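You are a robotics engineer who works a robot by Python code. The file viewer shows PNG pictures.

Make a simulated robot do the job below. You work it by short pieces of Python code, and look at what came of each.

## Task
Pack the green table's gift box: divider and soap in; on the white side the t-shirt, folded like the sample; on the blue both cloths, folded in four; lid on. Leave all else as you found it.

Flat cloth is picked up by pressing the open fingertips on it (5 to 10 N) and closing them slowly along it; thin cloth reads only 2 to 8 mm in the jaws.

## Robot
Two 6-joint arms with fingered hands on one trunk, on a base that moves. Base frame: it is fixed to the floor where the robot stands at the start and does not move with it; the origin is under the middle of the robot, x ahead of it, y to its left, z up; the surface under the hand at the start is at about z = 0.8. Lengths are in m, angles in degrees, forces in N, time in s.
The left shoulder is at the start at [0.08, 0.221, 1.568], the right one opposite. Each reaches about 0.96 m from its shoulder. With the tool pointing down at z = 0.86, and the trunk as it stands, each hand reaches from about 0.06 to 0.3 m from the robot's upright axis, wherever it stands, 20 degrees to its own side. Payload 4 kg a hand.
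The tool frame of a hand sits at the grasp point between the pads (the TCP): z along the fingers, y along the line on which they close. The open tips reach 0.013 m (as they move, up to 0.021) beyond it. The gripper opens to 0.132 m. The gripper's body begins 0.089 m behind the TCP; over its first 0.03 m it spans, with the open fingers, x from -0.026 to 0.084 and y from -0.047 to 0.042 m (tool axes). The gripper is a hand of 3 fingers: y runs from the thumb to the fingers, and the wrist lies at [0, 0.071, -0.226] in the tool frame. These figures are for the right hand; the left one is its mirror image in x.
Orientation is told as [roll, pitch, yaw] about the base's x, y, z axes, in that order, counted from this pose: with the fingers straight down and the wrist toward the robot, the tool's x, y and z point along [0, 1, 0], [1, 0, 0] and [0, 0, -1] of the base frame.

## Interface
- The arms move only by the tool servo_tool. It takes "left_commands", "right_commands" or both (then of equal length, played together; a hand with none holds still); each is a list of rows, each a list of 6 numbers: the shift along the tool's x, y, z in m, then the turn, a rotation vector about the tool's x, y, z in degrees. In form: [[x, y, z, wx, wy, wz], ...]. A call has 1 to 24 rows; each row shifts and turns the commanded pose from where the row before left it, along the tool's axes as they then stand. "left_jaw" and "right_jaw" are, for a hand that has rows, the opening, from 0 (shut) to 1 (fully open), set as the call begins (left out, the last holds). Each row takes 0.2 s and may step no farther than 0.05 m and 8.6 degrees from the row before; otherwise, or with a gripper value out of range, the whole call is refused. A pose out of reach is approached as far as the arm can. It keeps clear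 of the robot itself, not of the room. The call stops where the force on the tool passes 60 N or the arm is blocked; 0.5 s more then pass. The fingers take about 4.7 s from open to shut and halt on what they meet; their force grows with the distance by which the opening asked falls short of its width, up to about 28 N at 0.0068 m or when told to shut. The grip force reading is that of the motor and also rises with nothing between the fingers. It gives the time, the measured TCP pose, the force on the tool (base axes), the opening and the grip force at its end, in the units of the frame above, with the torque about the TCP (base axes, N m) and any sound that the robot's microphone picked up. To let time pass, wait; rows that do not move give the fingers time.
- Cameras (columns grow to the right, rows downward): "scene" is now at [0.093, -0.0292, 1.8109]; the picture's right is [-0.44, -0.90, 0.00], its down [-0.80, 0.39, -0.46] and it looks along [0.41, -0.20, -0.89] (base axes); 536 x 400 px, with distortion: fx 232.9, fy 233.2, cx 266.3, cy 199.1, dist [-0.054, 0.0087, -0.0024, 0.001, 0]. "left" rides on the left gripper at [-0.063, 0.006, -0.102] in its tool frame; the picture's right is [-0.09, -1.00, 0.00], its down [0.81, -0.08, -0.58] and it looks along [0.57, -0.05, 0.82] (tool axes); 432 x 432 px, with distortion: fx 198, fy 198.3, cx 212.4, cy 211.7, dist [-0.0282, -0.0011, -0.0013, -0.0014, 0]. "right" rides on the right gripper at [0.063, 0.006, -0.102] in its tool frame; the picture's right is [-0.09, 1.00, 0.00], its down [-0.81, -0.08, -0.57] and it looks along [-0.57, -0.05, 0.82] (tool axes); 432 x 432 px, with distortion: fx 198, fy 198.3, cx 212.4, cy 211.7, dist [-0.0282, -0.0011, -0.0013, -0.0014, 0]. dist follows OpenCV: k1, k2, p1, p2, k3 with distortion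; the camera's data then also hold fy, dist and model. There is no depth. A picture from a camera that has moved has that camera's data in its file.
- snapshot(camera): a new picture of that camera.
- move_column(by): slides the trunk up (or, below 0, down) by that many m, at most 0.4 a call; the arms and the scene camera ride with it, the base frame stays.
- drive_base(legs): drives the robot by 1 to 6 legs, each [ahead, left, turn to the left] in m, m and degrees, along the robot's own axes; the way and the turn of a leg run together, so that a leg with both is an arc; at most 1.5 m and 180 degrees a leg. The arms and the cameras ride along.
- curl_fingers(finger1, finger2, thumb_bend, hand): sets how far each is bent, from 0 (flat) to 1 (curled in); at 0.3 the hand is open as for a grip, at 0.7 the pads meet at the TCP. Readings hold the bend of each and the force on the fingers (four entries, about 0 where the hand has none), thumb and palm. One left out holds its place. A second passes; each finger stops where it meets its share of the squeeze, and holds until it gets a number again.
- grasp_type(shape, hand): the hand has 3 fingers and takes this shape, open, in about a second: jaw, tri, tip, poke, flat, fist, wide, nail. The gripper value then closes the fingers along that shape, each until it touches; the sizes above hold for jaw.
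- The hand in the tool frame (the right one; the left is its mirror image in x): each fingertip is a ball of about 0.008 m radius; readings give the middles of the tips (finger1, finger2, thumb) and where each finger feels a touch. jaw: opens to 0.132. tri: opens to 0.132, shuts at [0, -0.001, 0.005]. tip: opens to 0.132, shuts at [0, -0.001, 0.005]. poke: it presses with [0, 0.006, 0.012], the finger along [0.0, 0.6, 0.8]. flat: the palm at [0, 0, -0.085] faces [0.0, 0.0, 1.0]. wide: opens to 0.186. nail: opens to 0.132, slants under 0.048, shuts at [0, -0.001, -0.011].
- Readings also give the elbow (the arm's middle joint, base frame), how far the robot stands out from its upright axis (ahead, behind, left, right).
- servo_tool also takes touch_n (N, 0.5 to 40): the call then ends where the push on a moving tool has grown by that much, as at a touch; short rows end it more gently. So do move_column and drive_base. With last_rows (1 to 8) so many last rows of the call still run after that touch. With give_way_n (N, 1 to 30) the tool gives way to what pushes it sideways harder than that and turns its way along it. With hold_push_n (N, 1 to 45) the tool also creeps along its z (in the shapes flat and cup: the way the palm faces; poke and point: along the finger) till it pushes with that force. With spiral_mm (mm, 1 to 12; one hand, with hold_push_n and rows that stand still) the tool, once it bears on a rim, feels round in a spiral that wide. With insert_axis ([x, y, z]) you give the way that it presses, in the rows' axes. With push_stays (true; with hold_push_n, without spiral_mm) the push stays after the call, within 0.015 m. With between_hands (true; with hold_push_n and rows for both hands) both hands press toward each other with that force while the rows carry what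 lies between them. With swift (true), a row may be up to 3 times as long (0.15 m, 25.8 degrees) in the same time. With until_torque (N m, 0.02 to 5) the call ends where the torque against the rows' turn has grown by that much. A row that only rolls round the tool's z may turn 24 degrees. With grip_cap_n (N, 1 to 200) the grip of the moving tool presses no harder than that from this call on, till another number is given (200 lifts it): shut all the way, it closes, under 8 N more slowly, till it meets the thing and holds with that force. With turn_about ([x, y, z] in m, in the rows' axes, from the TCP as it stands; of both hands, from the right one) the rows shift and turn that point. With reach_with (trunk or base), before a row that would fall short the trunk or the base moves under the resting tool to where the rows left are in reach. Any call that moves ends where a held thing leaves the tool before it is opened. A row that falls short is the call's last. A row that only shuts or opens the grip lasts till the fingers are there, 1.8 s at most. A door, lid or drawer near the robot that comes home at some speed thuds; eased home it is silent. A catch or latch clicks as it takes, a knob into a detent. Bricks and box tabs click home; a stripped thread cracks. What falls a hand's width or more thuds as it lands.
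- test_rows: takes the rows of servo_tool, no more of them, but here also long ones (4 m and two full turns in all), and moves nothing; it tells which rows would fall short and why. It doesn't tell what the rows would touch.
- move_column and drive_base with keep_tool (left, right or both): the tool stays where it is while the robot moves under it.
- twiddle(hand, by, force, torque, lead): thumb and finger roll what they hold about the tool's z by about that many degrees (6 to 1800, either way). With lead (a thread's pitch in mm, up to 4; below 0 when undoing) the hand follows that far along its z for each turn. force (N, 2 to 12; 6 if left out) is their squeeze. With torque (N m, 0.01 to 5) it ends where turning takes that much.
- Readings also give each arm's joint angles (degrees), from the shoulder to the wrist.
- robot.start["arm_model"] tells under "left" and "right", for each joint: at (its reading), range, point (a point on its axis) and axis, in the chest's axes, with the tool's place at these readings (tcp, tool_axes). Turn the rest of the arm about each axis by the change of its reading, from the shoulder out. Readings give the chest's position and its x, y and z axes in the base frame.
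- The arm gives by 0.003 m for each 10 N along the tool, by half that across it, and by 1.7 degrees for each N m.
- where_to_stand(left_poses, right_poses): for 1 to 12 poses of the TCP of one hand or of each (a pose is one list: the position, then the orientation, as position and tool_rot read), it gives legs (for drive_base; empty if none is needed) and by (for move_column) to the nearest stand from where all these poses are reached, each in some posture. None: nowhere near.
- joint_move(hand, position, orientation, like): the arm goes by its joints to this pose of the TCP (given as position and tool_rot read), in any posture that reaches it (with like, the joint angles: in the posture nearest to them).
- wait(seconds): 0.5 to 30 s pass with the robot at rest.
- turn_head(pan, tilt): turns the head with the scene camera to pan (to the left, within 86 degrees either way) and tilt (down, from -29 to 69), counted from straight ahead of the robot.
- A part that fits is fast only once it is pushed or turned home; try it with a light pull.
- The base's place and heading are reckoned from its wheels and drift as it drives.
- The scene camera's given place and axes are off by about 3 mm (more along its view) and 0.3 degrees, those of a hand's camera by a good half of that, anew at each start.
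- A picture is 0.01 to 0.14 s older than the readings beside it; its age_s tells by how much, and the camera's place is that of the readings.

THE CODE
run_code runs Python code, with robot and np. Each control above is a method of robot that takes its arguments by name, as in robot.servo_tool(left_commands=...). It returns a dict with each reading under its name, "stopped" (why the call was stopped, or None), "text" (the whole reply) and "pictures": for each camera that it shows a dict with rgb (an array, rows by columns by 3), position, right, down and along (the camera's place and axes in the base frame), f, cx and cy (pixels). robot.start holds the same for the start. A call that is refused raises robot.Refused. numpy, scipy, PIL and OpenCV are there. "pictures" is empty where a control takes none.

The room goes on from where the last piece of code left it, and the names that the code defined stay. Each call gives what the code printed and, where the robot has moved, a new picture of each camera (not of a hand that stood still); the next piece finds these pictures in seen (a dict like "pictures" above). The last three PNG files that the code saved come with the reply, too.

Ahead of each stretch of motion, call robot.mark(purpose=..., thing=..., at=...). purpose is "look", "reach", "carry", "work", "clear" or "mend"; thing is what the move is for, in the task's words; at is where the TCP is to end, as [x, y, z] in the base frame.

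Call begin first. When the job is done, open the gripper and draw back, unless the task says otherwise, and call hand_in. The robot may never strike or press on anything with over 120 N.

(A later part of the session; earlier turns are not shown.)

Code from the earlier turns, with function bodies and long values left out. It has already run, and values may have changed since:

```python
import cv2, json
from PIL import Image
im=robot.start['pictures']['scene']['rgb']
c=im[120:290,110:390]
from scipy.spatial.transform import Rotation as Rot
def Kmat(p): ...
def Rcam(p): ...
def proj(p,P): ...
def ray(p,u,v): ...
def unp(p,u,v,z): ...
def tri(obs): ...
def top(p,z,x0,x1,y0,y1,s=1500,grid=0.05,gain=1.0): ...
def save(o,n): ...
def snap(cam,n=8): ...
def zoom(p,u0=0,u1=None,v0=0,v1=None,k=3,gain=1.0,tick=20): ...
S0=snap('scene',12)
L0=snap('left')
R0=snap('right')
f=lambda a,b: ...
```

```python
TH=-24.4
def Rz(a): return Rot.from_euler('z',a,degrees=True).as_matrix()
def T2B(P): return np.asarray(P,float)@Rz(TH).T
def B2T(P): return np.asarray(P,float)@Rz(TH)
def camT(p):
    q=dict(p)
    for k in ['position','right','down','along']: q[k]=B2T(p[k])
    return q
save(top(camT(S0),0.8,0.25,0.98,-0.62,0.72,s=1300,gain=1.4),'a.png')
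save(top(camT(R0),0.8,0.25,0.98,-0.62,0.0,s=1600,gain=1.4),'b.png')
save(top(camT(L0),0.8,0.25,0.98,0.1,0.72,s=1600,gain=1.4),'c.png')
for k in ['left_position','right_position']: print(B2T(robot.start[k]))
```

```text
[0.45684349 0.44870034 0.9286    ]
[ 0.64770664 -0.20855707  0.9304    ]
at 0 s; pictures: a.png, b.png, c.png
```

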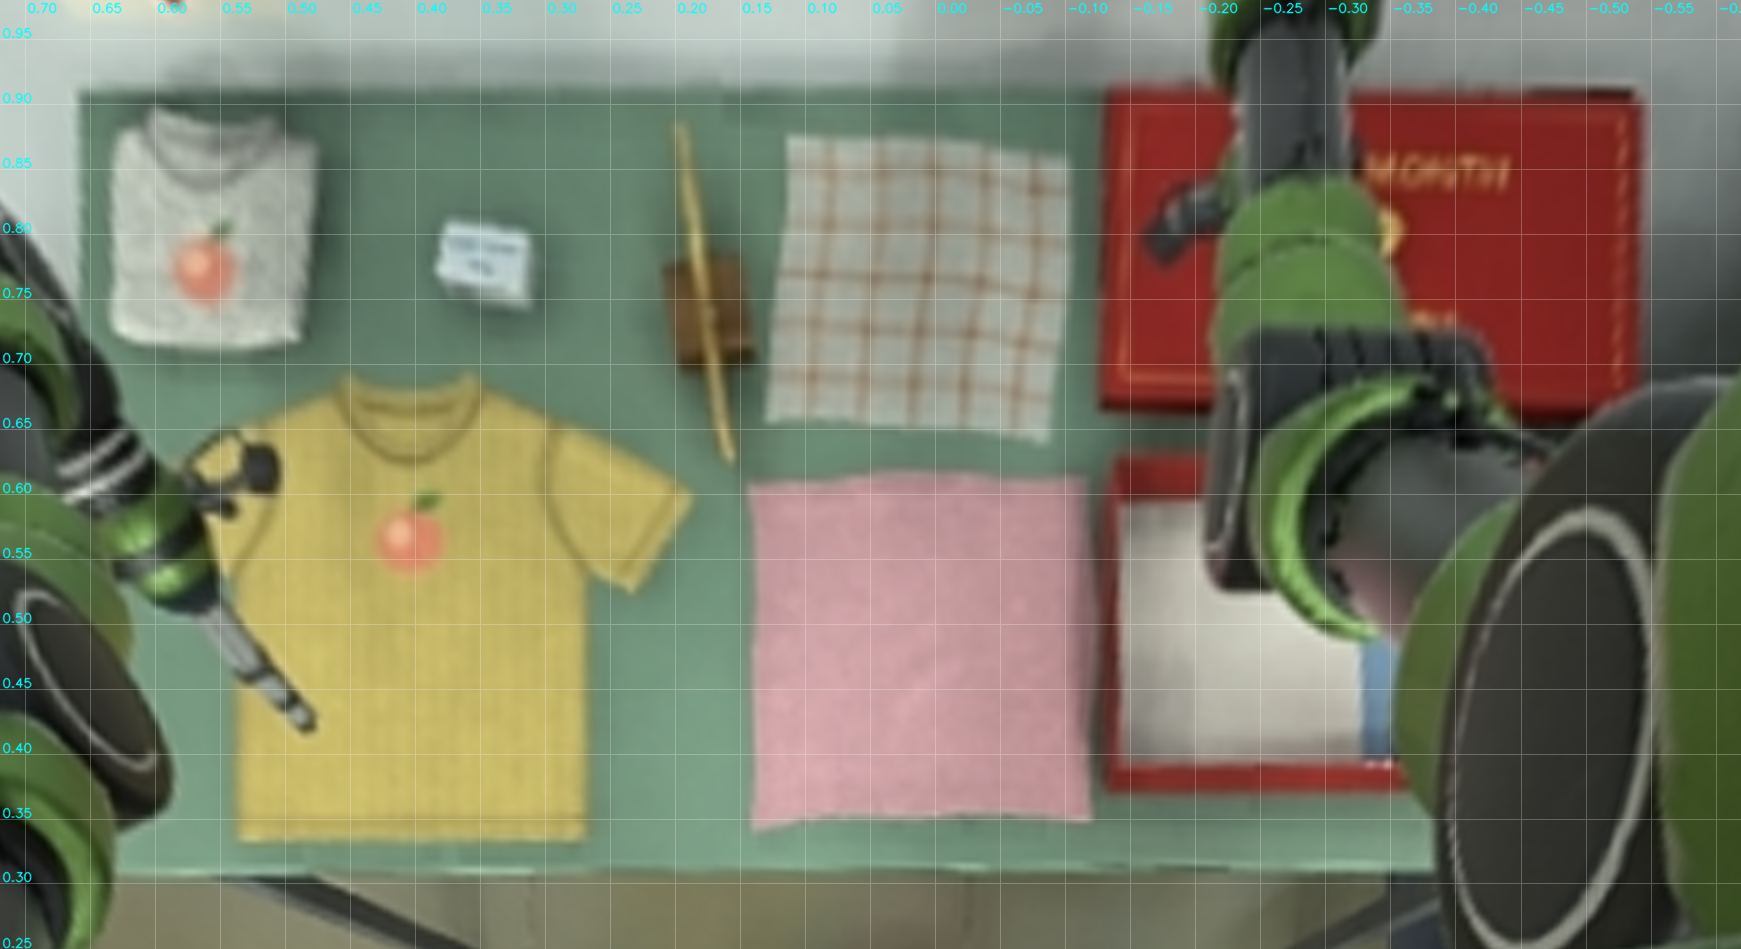

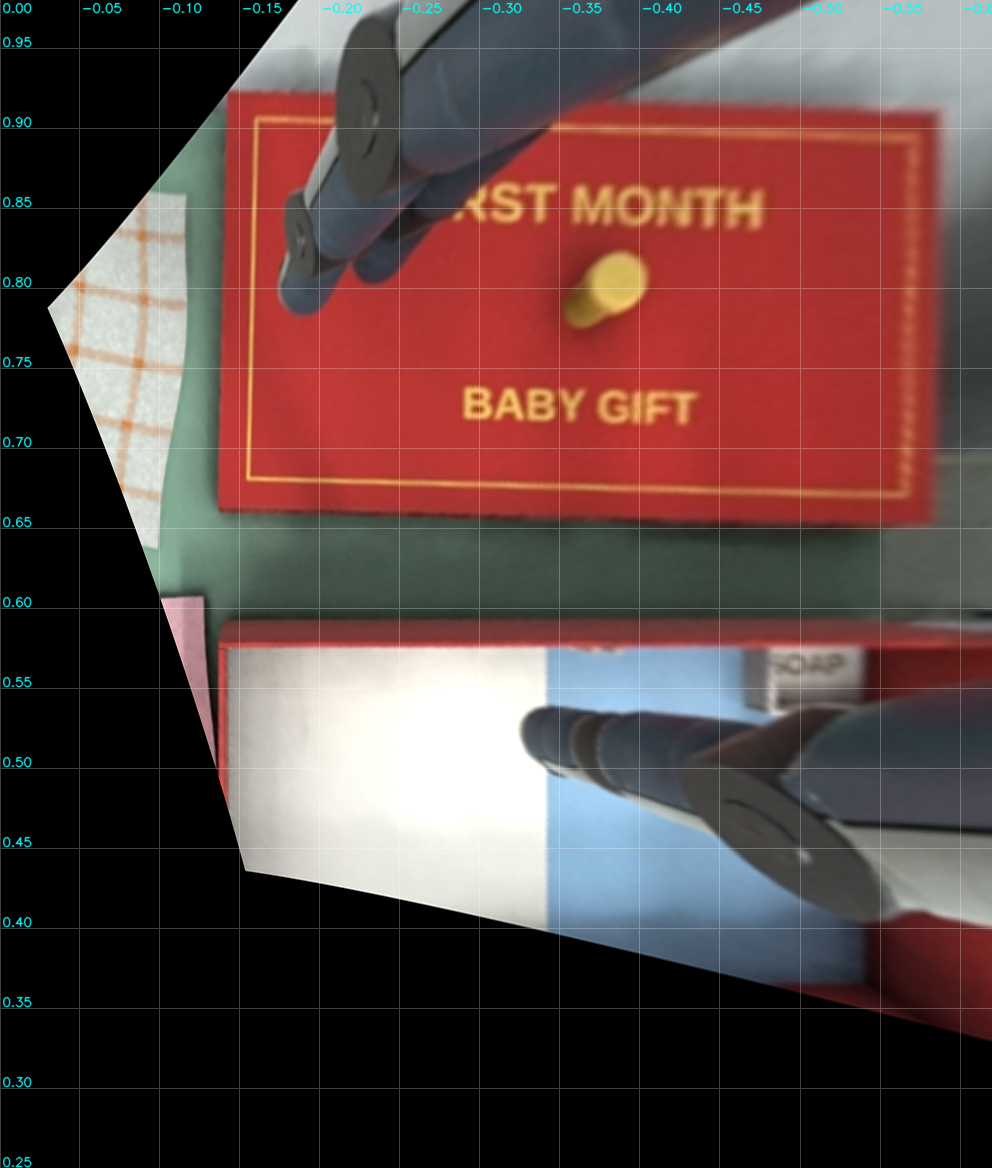

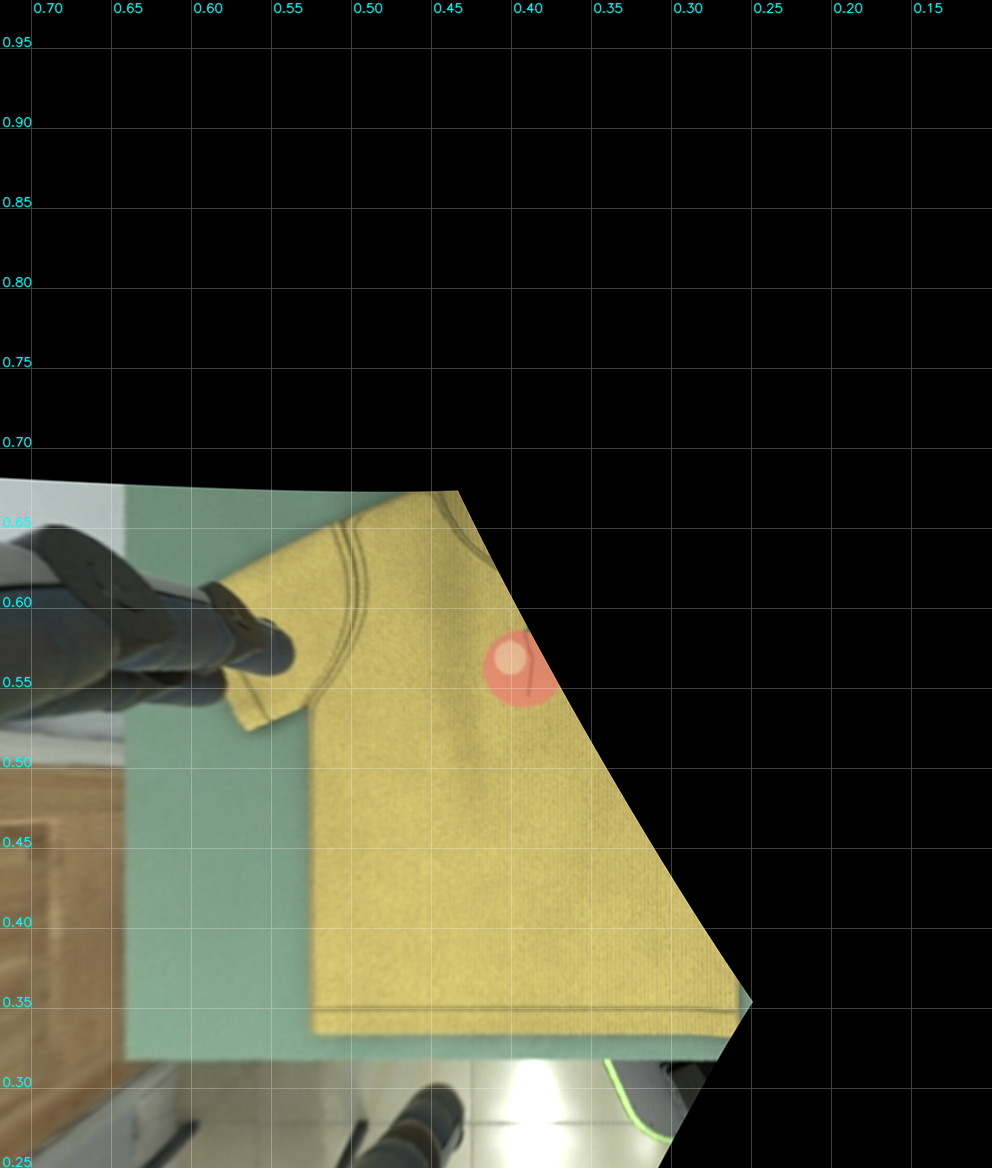

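```python
AM=robot.start['arm_model']
R_0=np.array([[0,1,0],[1,0,0],[0,0,-1.]]).T
def rpy2R(r): return Rot.from_euler('xyz',r,degrees=True).as_matrix()@R_0
def R2rpy(R): return Rot.from_matrix(R@R_0.T).as_euler('xyz',degrees=True)
def rod(a,t):
    K=np.array([[0,-a[2],a[1]],[a[2],0,-a[0]],[-a[1],a[0],0]]); return np.eye(3)+np.sin(t)*K+(1-np.cos(t))*K@K
JI=[0,1,3,4,5,6]
MD={}
for h in AM:
    m=AM[h]; ax=np.array(m['axis'])[JI]; ax/=np.linalg.norm(ax,axis=1)[:,None]
    U,_,Vt=np.linalg.svd(np.array(m['tool_axes']).T)
    MD[h]=dict(at=np.array(m['at'])[JI],pt=np.array(m['point'])[JI],ax=ax,tcp=np.array(m['tcp']),R=U@Vt,rng=np.array(m['range'])[JI])
def fk(h,q):
    m=MD[h];R=np.eye(3);t=np.zeros(3);P=[];A=[]
    for i in range(6):
        P.append(R@m['pt'][i]+t);A.append(R@m['ax'][i])
        Ri=rod(m['ax'][i],np.radians(q[i]-m['at'][i])); t=t+R@(m['pt'][i]-Ri@m['pt'][i]); R=R@Ri
    return R@m['tcp']+t,R@m['R'],np.array(P),np.array(A)
def ik(h,p,R,q0,it=60):
    q=np.array(q0,float);m=MD[h]
    for i in range(it):
        x,Rx,P,A=fk(h,q)
        e=np.r_[p-x,0.3*Rot.from_matrix(R@Rx.T).as_rotvec()]
        if np.linalg.norm(e)<2e-5:break
        J=np.vstack([np.cross(A,x-P).T,0.3*A.T])
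        dq=np.degrees(J.T@np.linalg.solve(J@J.T+1e-4*np.eye(6),e))
        dq*=min(1,20/np.abs(dq).max()); q=np.clip(q+dq,m['rng'][:,0],m['rng'][:,1])
    return q,np.linalg.norm(e)
for h in MD:
    x,R,P,A=fk(h,MD[h]['at']); print(h,np.round(P,3),np.linalg.norm(P[2]-P[1]),np.linalg.norm(P[4]-P[2]),R.T@(P[4]-x),R.T@A[5])
def ikall(h,p,R):
    sols=[]
    for q5 in (-120,-50,0,50,120):
        for q6 in (-70,60):
            for q7 in (-120,0,120):
                q,e=ik(h,p,R,[0,40,60,q5,q6,q7],40)
                if e<1e-3 and not any(np.abs(q-s).max()<3 for s in sols): sols.append(q)
    return sols
for cz in (1.45,1.3):
  for yaw in (0,45,90,135,180,-135,-90,-45):
    for P in ([0.5,-0.35,0.85],[0.74,-0.1,0.85]):
        print(cz,yaw,P,[np.round(s).astype(int).tolist() for s in ikall('right',np.array(P)-[0.005,0,cz],rpy2R([0,0,yaw]))])
```

```text
left [[ 0.074  0.222  0.104]
 [ 0.075  0.222  0.   ]
 [ 0.364  0.222 -0.241]
 [ 0.45   0.222 -0.318]
 [ 0.665  0.221 -0.409]
 [ 0.62   0.221 -0.463]] 0.3768383340372898 0.344207263142427 [ 5.86309475e-05  7.07095929e-02 -2.25593883e-01] [ 1.93223293e-05  6.42747699e-01 -7.66077930e-01]
right [[ 0.074 -0.22   0.104]
 [ 0.075 -0.22   0.   ]
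 [ 0.27  -0.313 -0.308]
 [ 0.361 -0.357 -0.365]
 [ 0.567 -0.456 -0.407]
 [ 0.522 -0.456 -0.461]] 0.3768822362489376 0.3440956843670086 [-3.28832475e-05  7.06779033e-02 -2.25673155e-01] [ 3.20820054e-05 -6.42761860e-01  7.66066048e-01]
1.45 0 [0.5, -0.35, 0.85] []
1.45 0 [0.74, -0.1, 0.85] []
1.45 45 [0.5, -0.35, 0.85] [[10, 15, 78, -35, -114, -63], [10, 15, 78, 145, 114, 117]]
1.45 45 [0.74, -0.1, 0.85] []
1.45 90 [0.5, -0.35, 0.85] [[8, 6, 89, -40, -89, -100], [8, 6, 89, 140, 89, 80]]
1.45 90 [0.74, -0.1, 0.85] []
1.45 135 [0.5, -0.35, 0.85] [[12, -1, 97, -23, -63, -143], [12, -1, 97, 157, 63, 37]]
1.45 135 [0.74, -0.1, 0.85] []
1.45 180 [0.5, -0.35, 0.85] [[20, -2, 98, 15, -59, 156]]
1.45 180 [0.74, -0.1, 0.85] [[-12, 42, 33, -12, -37, -161]]
1.45 -135 [0.5, -0.35, 0.85] [[26, 4, 91, 38, -82, 108], [26, 4, 91, -142, 82, -72]]
1.45 -135 [0.74, -0.1, 0.85] [[-7, 49, 19, -143, 42, -61], [-7, 49, 19, 37, -42, 119]]
1.45 -90 [0.5, -0.35, 0.85] [[26, 13, 80, 38, -109, 72], [26, 13, 80, -142, 109, -108]]
1.45 -90 [0.74, -0.1, 0.85] []
1.45 -45 [0.5, -0.35, 0.85] []
1.45 -45 [0.74, -0.1, 0.85] []
1.3 0 [0.5, -0.35, 0.85] []
1.3 0 [0.74, -0.1, 0.85] []
1.3 45 [0.5, -0.35, 0.85] []
1.3 45 [0.74, -0.1, 0.85] []
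1.3 90 [0.5, -0.35, 0.85] [[8, 11, 109, -42, -107, -116], [8, 11, 109, 138, 108, 64]]
1.3 90 [0.74, -0.1, 0.85] []
1.3 135 [0.5, -0.35, 0.85] [[12, 4, 117, -20, -86, -152], [12, 4, 117, 160, 86, 28]]
1.3 135 [0.74, -0.1, 0.85] [[-16, 44, 55, -35, -79, -119], [-16, 44, 55, 145, 79, 61]]
1.3 180 [0.5, -0.35, 0.85] [[20, 3, 118, 13, -84, 163]]
1.3 180 [0.74, -0.1, 0.85] [[-12, 38, 66, -8, -65, -168]]
1.3 -135 [0.5, -0.35, 0.85] [[26, 9, 111, -142, 102, -57], [26, 9, 111, 38, -102, 123]]
1.3 -135 [0.74, -0.1, 0.85] [[-7, 40, 62, -155, 71, -40], [-7, 40, 62, 25, -71, 140]]
1.3 -90 [0.5, -0.35, 0.85] []
1.3 -90 [0.74, -0.1, 0.85] [[-4, 52, 40, 40, -89, 95], [-4, 52, 40, -140, 89, -85]]
1.3 -45 [0.5, -0.35, 0.85] []
1.3 -45 [0.74, -0.1, 0.85] []
at 0 s; pictures: none, as the robot has not moved
```

```python
save(top(camT(S0),0.0,-0.4,1.1,-1.3,1.5,s=500,grid=0.1,gain=1.6),'a.png')
save(top(camT(L0),0.0,-1.2,1.1,-0.3,2.2,s=450,grid=0.1,gain=1.2),'b.png')
save(top(camT(R0),0.0,-1.2,1.1,-2.5,0,s=450,grid=0.1,gain=1.8),'c.png')
```

```text
at 0 s; pictures: a.png, b.png, c.png
```

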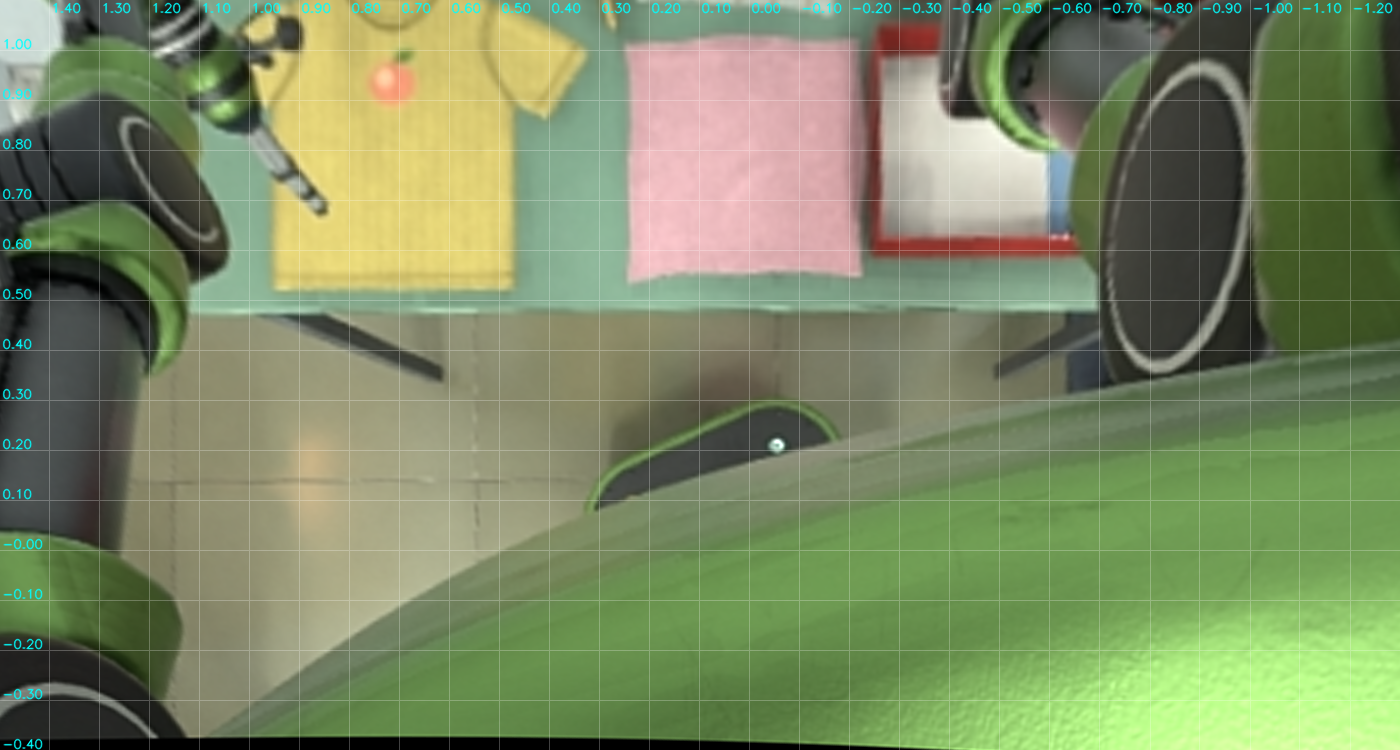

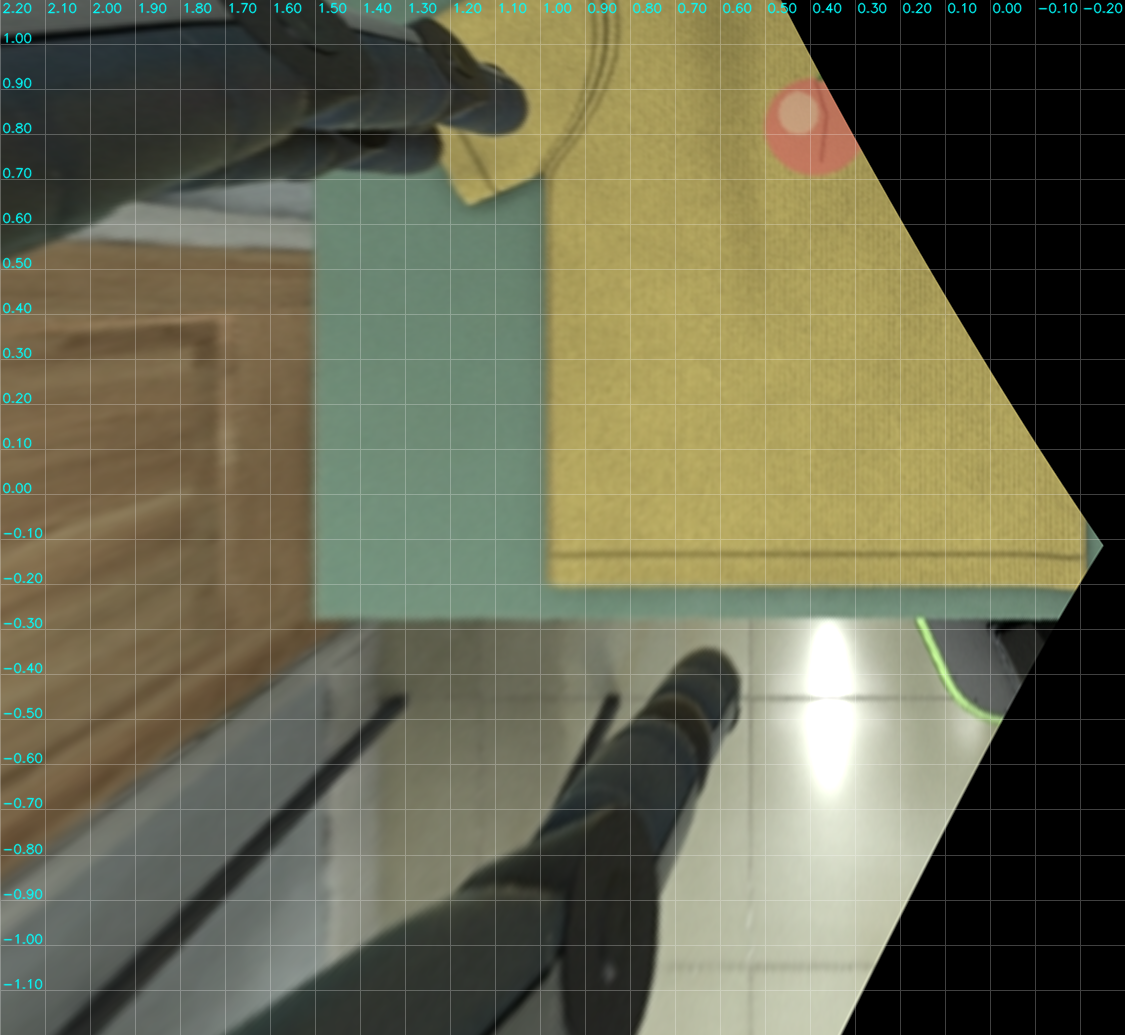

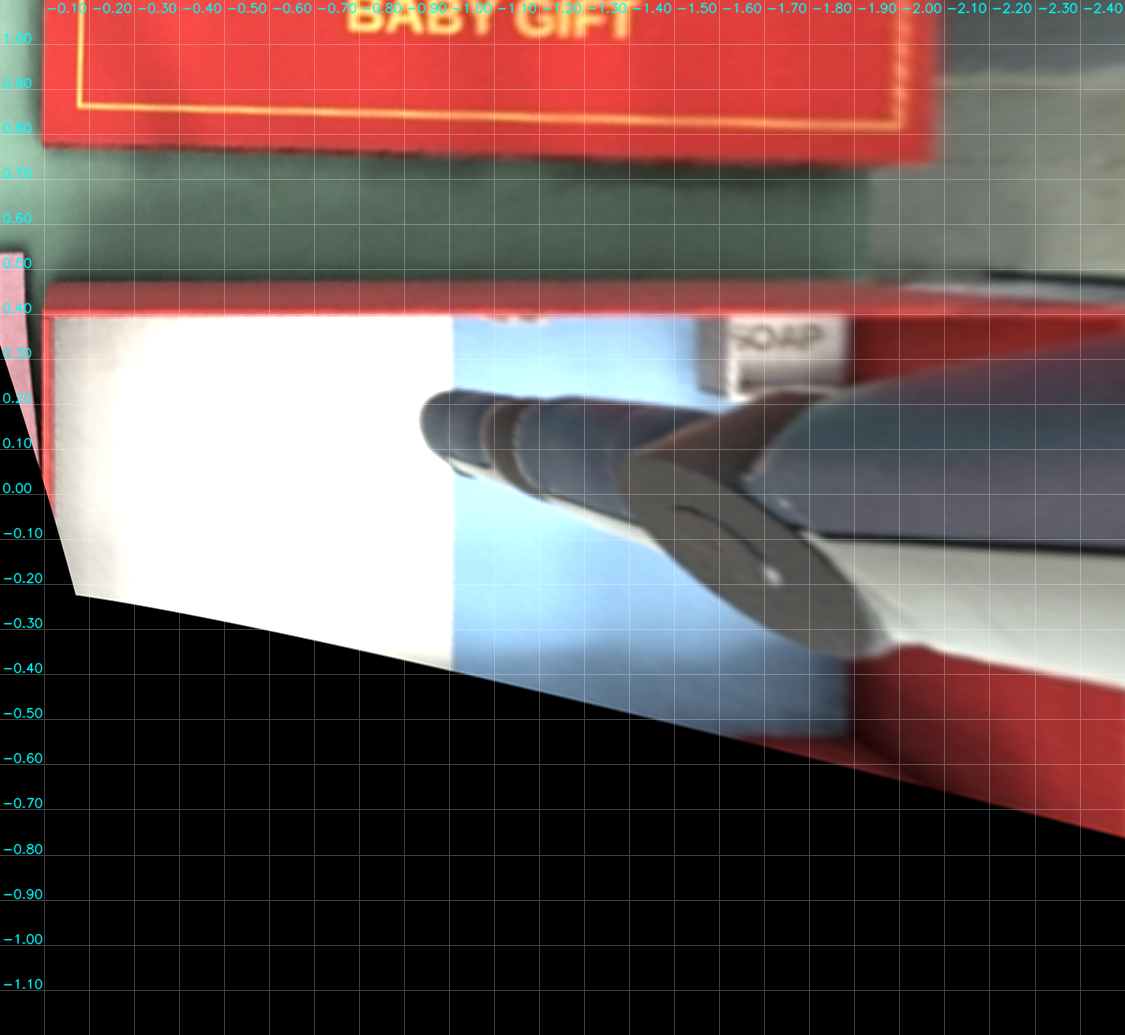

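```python
def Rt(yaw,tilt=0,roll=0):
    # tilt>0: fingers point forward (+x); roll>0: fingers point left
    return Rot.from_euler('y',-tilt,degrees=True).as_matrix()@Rot.from_euler('x',roll,degrees=True).as_matrix()@Rz(yaw)@R_0
print(Rt(0,20)[:,2],Rt(0,0,20)[:,2])
def margin(h,q):
    r=MD[h]['rng']; return min((q-r[:,0]).min(),(r[:,1]-q).min())
for cz in (1.5,1.42,1.35):
  for yaw in (-90,-120,-145,90,135,180):
    print('cz',cz,'yaw',yaw)
    for y in (0.15,0.0,-0.1,-0.25):
        s=''
        for x in (0.28,0.36,0.45,0.55,0.62,0.70,0.76):
            q0=[0,20,90,35,-90,100] if yaw<0 else [0,20,90,-30,-80,-120]
            q,e=ik('right',np.array([x,y,0.81-cz]),Rt(yaw),q0)
            s+='%5d'%margin('right',q) if e<1e-3 else '    -'
        print('   y',y,s)
```

```text
[ 0.34202014  0.         -0.93969262] [ 0.          0.34202014 -0.93969262]
cz 1.5 yaw -90
   y 0.15    38   49   54    -    -    -    -
   y 0.0    48   49   46   48    -    -    -
   y -0.1    42   38   36   39   20    -    -
   y -0.25    17   19   22   29    -    -    -
cz 1.5 yaw -120
   y 0.15     -    5   19   29    -    -    -
   y 0.0    17   30   39   48   31    -    -
   y -0.1    37   48   54   57   42    -    -
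   y -0.25    35   38   41   45   40    -    -
cz 1.5 yaw -145
   y 0.15     -    -    -    -    -    -    -
   y 0.0     -    -    0   10   18    -    -
   y -0.1     2   15   21   27   32    -    -
   y -0.25    35   45   52   50   50    -    -
cz 1.5 yaw 90
   y 0.15     3   11    -    -    -    -    -
   y 0.0     1    6   13    -    -    -    -
   y -0.1     6   11   16   26    -    -    -
   y -0.25    26   26   27   32   21    -    -
cz 1.5 yaw 135
   y 0.15    18   26   33    -    -    -    -
   y 0.0    21   28   36   46    -    -    -
   y -0.1    31   37   42   49   37    -    -
   y -0.25    34   45   53   53   49    -    -
cz 1.5 yaw 180
   y 0.15    36   46   54   19    -    -    -
   y 0.0    48   50   40   34   34    -    -
   y -0.1    37   33   22   16   15    -    -
   y -0.25     -    -    -    -    -    -    -
cz 1.42 yaw -90
   y 0.15    31   40   48   48    -    -    -
   y 0.0    34   38   35   36   41    -    -
   y -0.1    29   27   26   28   32    -    -
   y -0.25     6    8   11   17   23    -    -
cz 1.42 yaw -120
   y 0.15     -    2   13   25   30    -    -
   y 0.0    12   24   31   38   44   10    -
   y -0.1    26   34   45   45   49   32    -
   y -0.25    26   28   30   34   39   29    -
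cz 1.42 yaw -145
   y 0.15     -    -    -    -    -    -    -
   y 0.0     -    -    -    6   11   20    -
   y -0.1     0   11   16   21   24   30    -
   y -0.25    25   32   43   42   42   44    -
cz 1.42 yaw 90
   y 0.15     -    -    5    -    -    -    -
   y 0.0     -    -    0   11    -    -    -
   y -0.1     -    0    5   12   21    -    -
   y -0.25    17   16   17   21   26    -    -
cz 1.42 yaw 135
   y 0.15     7   14   23   29    -    -    -
   y 0.0    11   18   25   33   41    -    -
   y -0.1    21   27   32   38   43   27    -
   y -0.25    25   32   43   45   47   42    -
cz 1.42 yaw 180
   y 0.15    34   40   48   45   25    -    -
   y 0.0    34   40   33   26   24   26    -
   y -0.1    26   27   17   12   10   10    -
   y -0.25     -    -    -    -    -    -    -
cz 1.35 yaw -90
   y 0.15    26   35   38   40   39    -    -
   y 0.0    22   28   26   27   31   23    -
   y -0.1    18   18   17   19   23   32    -
   y -0.25     -    0    3    8   13   25    -
cz 1.35 yaw -120
   y 0.15     -    1   10   20   27    -    -
   y 0.0     9   19   26   33   37   45    -
   y -0.1    15   23   35   36   39   46    -
   y -0.25    16   19   21   25   30   38    -
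cz 1.35 yaw -145
   y 0.15     -    -    -    -    -    -    -
   y 0.0     -    -    -    4    8   14    -
   y -0.1     -    8   13   17   19   24   30
   y -0.25    13   21   32   36   36   39   33
cz 1.35 yaw 90
   y 0.15     -    -    -   14    -    -    -
   y 0.0     -    -    -    0   10    -    -
   y -0.1     -    -    -    3   10    -    -
   y -0.25     8    7    8   12   17   27    -
cz 1.35 yaw 135
   y 0.15     -    5   13   25   10    -    -
   y 0.0     2    9   16   24   31   30    -
   y -0.1    12   18   22   28   34   43    -
   y -0.25    13   20   32   37   40   44   30
cz 1.35 yaw 180
   y 0.15    24   31   38   38   37    -    -
   y 0.0    23   29   27   22   19   19    -
   y -0.1    15   21   14    9    7    6    7
   y -0.25     -    -    -    -    -    -    -
at 0 s; pictures: none, as the robot has not moved
```

```python
last=robot.start
def brief(r,hands=('left','right')):
    print('t',r['t'],'stopped',r['stopped'],'base',np.round(B2T([*r['robot x, y, heading'][:2],0])[:2],4),round(r['robot x, y, heading'][2]-TH,2),'chest z',r['chest position'][2])
    for h in hands:
        R=Rz(-TH)@rpy2R(r[h+'_tool_rot'])
        print(' ',h,np.round(B2T(r[h+'_position']),4),np.round(R2rpy(R),1),'F',np.round(B2T(r[h+'_force']),1),'Tq',np.round(B2T(r[h+'_wrist_torque']),2),'open',r[h+'_opening'],'grip',r[h+'_gripper_force'],'ff',r[h+'_finger forces'],'q',r[h+'_joint angles'])
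    known=set(robot.start.keys())
    for k in r:
        if k not in known: print('   +',k,r[k])
def pose(h,r=None):
    r=r or last
    return B2T(r[h+'_position']),Rz(-TH)@rpy2R(r[h+'_tool_rot'])
def leg_to(a,b,hd=0.0):
    x,y,h=last['robot x, y, heading']
    d=Rz(-h)@(T2B([a,b,0])-[x,y,0]); th=np.radians(TH+hd-h)
    if abs(th)<1e-4: return [float(d[0]),float(d[1]),0.0]
    V=np.array([[np.sin(th),-(1-np.cos(th))],[1-np.cos(th),np.sin(th)]])/th
    v=np.linalg.solve(V,d[:2]); return [float(v[0]),float(v[1]),float(np.degrees(th))]
def mark(purpose,thing,P): robot.mark(purpose=purpose,thing=thing,at=[round(float(v),3) for v in T2B(P)])
print(leg_to(0.04,0.25))
mark('reach','divider',[0.735,0.16,0.85])
last=robot.drive_base(legs=[leg_to(0.04,0.25)])
brief(last); print(last['text'][-400:])
```

```text
[0.09831482012306665, 0.23756886202739586, -24.5]
t 2.8 stopped None base [0.0431 0.2553] 0.5 chest z 1.5676
  left [0.6425 0.4805 0.9288] [0.1 0.1 0.5] F [ 0.5  0.4 -0.7] Tq [-0.05  0.1  -0.01] open 0.1318 grip 0.2 ff [0.1, 0.1, 0.0, 0.0, 0.0, 0.0] q [-0.1, 44.4, 0.0, 22.2, 0.0, -106.6, 0.0]
  right [ 0.5512 -0.1977  0.9303] [0.1 0.1 0.5] F [-0.6  0.1 -0.6] Tq [ 0.01 -0.05  0.01] open 0.1318 grip 0.0 ff [0.0, 0.0, 0.0, 0.0, 0.0, 0.0] q [25.7, 29.1, 0.0, 50.3, -17.9, -115.3, -28.1]
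5, 0.0031]]
right_joint angles: [25.7, 29.1, 0.0, 50.3, -17.9, -115.3, -28.1]
right_elbow: [0.269, -0.184, 1.258]
trunk travel left (down, up): [-0.82, 0.02]
robot x, y, heading: [0.1447, 0.2147, -23.9]
stands out: [0.73, 0.29, 0.29, 0.51]
chest position: [0.1489, 0.2112, 1.5676]
chest axes: [[0.9146, -0.4044, -0.003], [0.4044, 0.9146, 0.0013], [0.0022, -0.0023, 1.0]]
head pan, tilt: [-26.2, 62.7]
at 3 s; pictures: scene, right, left
```

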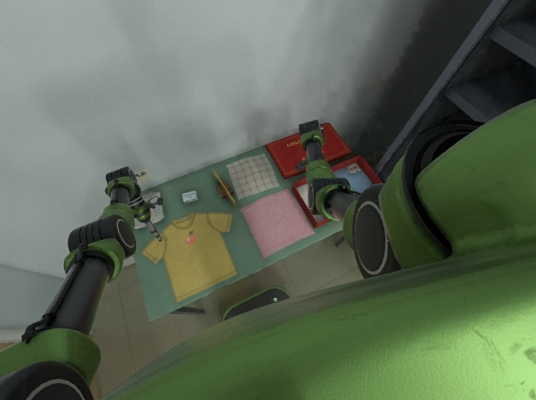

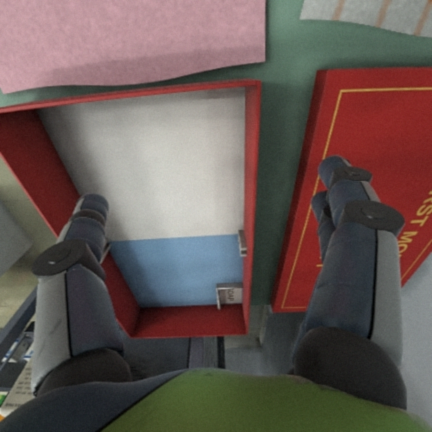

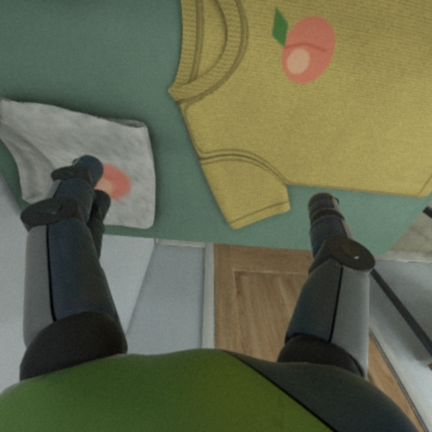

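```python
S1=camT(snap('scene',12));L1=camT(snap('left'));R1=camT(snap('right'))
save(zoom(R1,80,280,200,350,k=7,gain=1.6,tick=10),'a.png')
save(zoom(L1,0,300,0,260,k=5,gain=1.5,tick=20),'b.png')
save(top(S1,0.8,0.25,0.98,-0.62,0.72,s=1300,gain=1.4),'c.png')
```

```text
at 3 s; pictures: a.png, b.png, c.png
```

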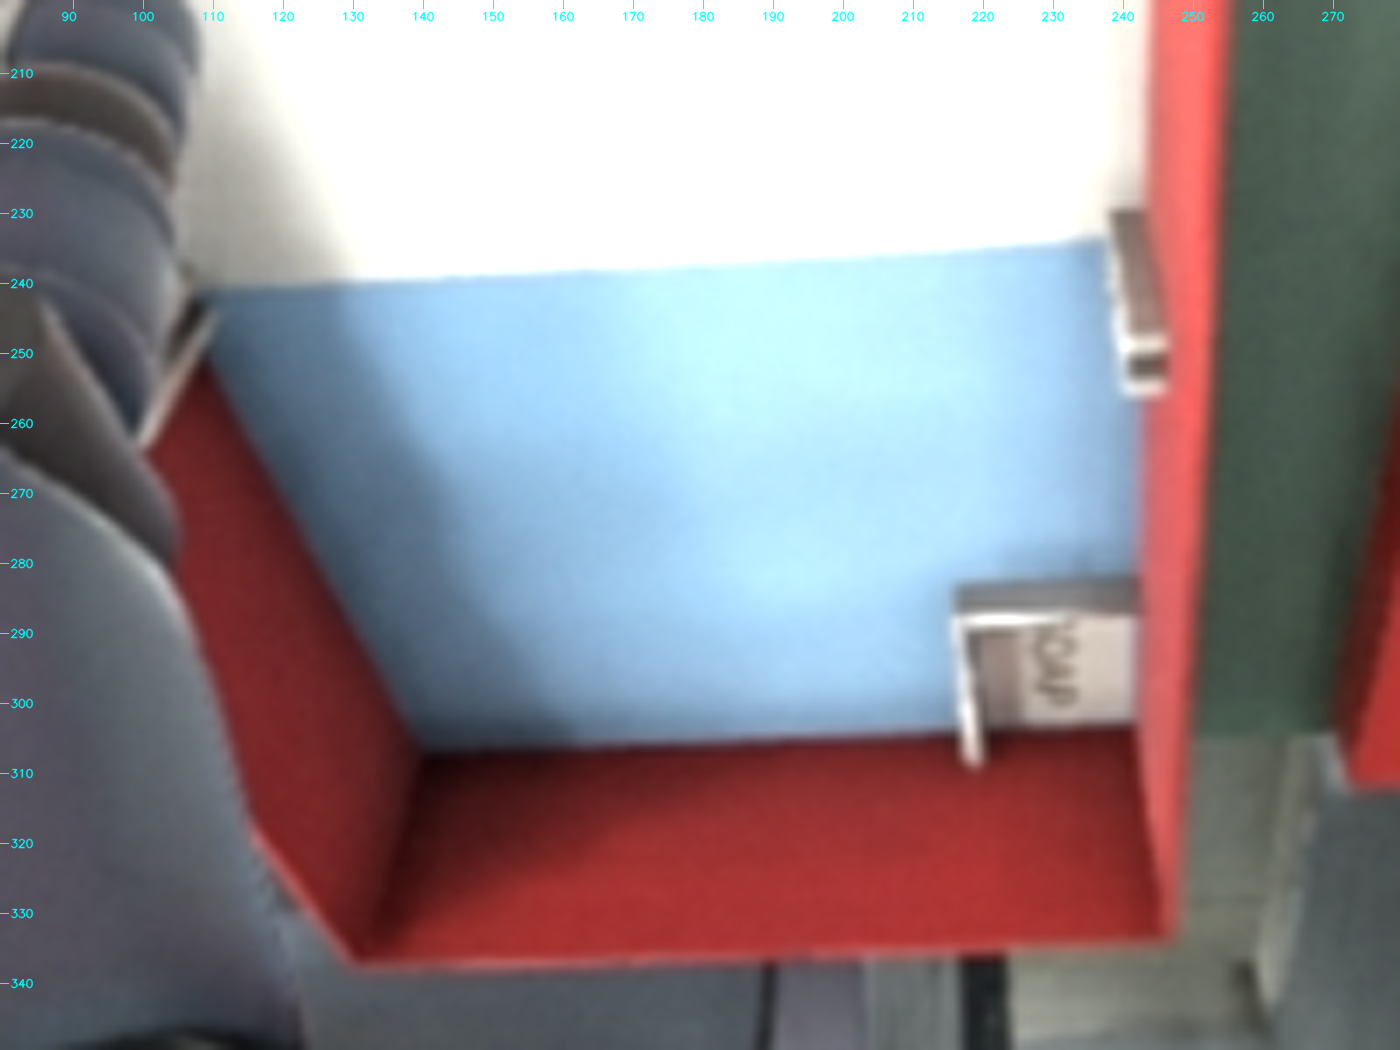

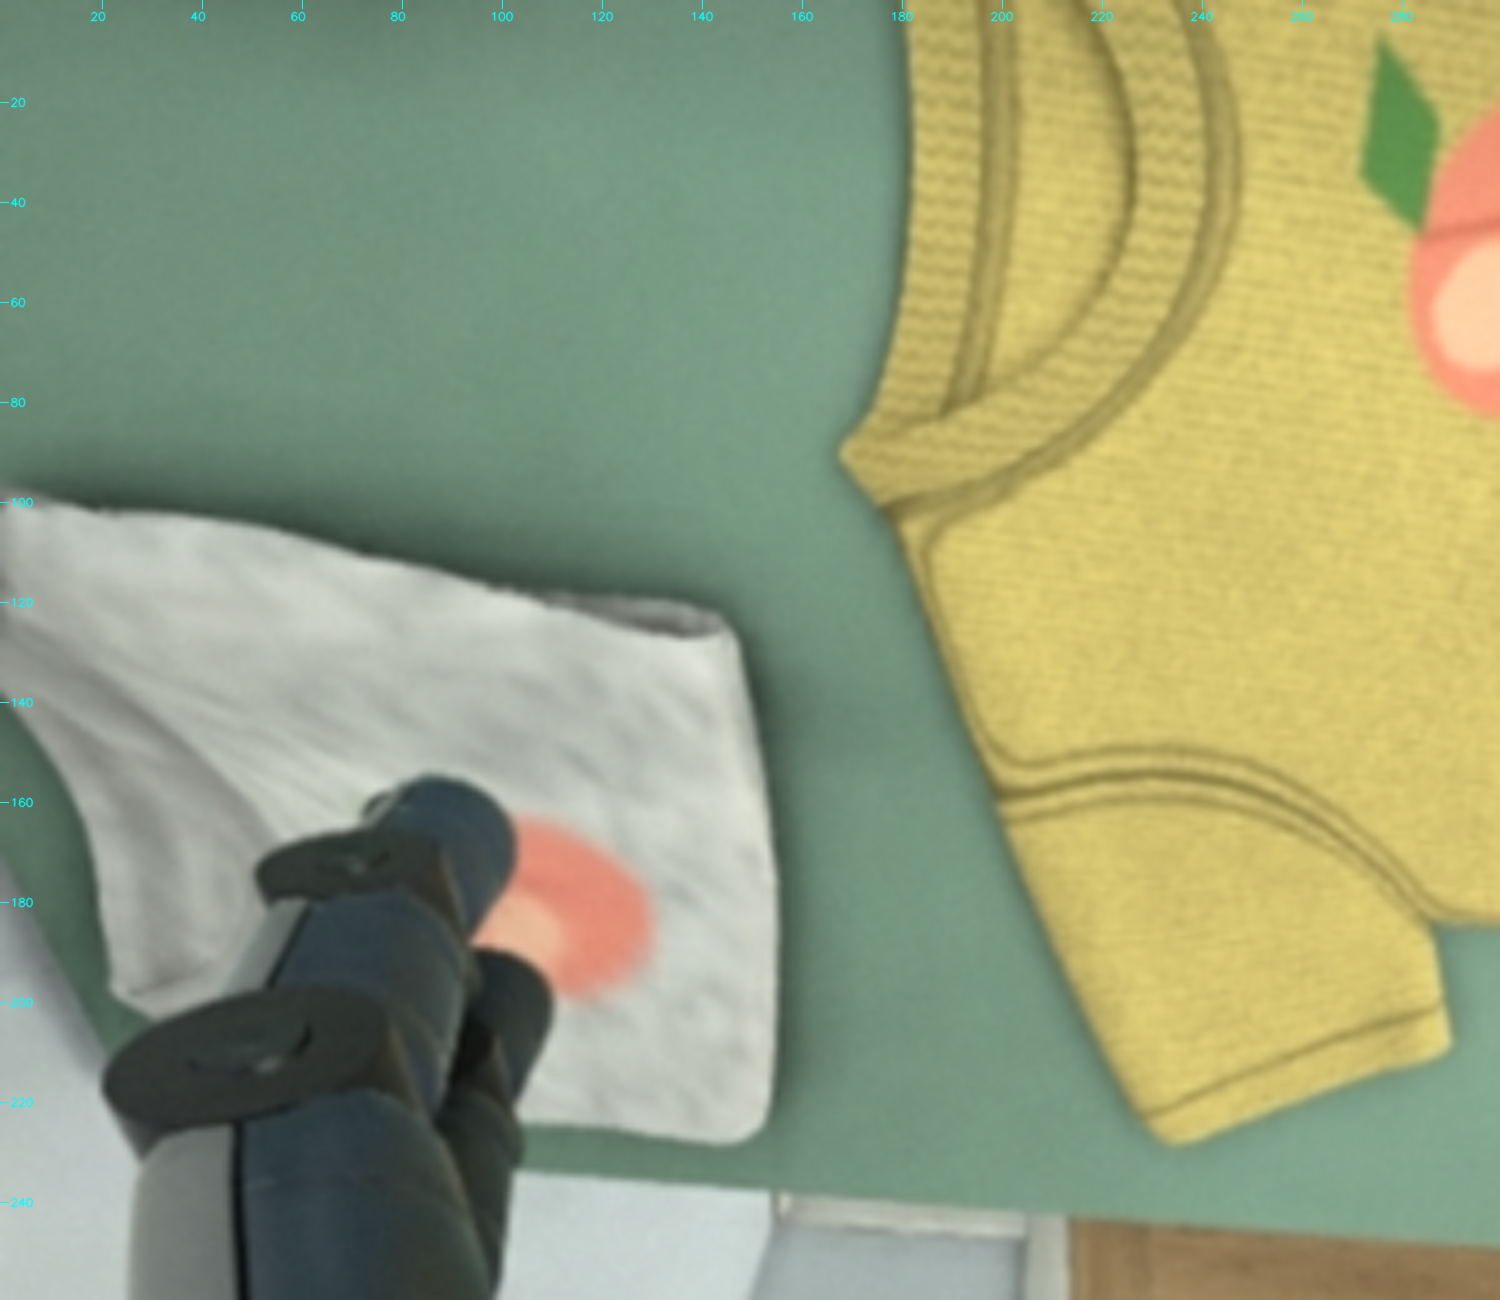

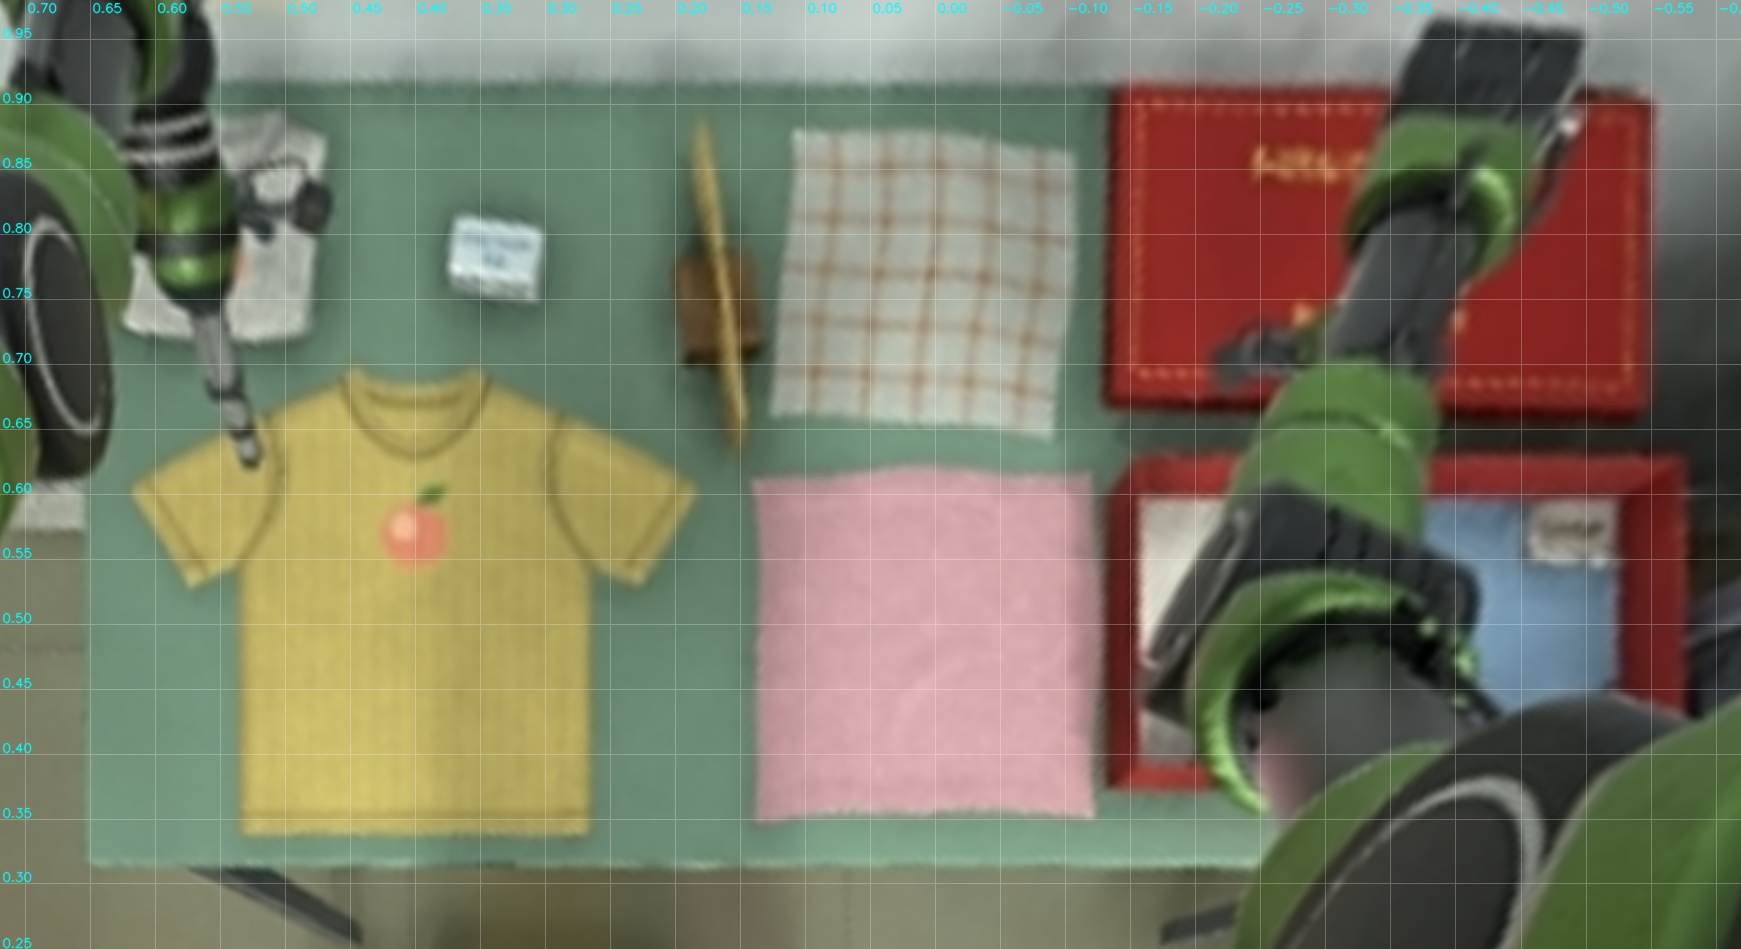

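```python
R0T=camT(R0);L0T=camT(L0);S0T=camT(S0)
def height(p,uvb,uvt,zb):
    B=unp(p,*uvb,zb); d=ray(p,*uvt); c=p['position']
    t=((B-c)[:2]@d[:2])/(d[:2]@d[:2]); return np.round(B,4),np.round(c+t*d,4)
for zb in (0.80,0.804):
    print('zb',zb)
    print('near right',height(R1,(139.5,307),(131,336.5),zb))
    print('far right',height(R1,(242,303),(246,333),zb))
    print('rib',height(R1,(238.3,229.5),(240.3,248),zb))
    print('pocket',height(R1,(216,282.5),(216.3,287.3),zb))
save(top(R1,0.803,0.33,0.63,-0.58,-0.1,s=3000,grid=0.02,gain=1.3),'a.png')
save(top(R1,0.862,0.33,0.63,-0.58,-0.1,s=3000,grid=0.02,gain=1.3),'b.png')
save(top(L1,0.815,0.5,0.93,0.33,0.68,s=3000,grid=0.02,gain=1.3),'c.png')
```

```text
zb 0.8
near right (array([ 0.3618, -0.5389,  0.8   ]), array([ 0.3628, -0.5394,  0.8606]))
far right (array([ 0.5863, -0.54  ,  0.8   ]), array([ 0.5868, -0.5399,  0.8608]))
rib (array([ 0.5795, -0.3336,  0.8   ]), array([ 0.5782, -0.3337,  0.839 ]))
pocket (array([ 0.5359, -0.4632,  0.8   ]), array([ 0.5363, -0.4633,  0.8105]))
zb 0.804
near right (array([ 0.3652, -0.532 ,  0.804 ]), array([ 0.3661, -0.5324,  0.8636]))
far right (array([ 0.5857, -0.533 ,  0.804 ]), array([ 0.5863, -0.533 ,  0.8638]))
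rib (array([ 0.5791, -0.3302,  0.804 ]), array([ 0.5778, -0.3303,  0.8423]))
pocket (array([ 0.5363, -0.4576,  0.804 ]), array([ 0.5367, -0.4576,  0.8143]))
at 3 s; pictures: a.png, b.png, c.png
```

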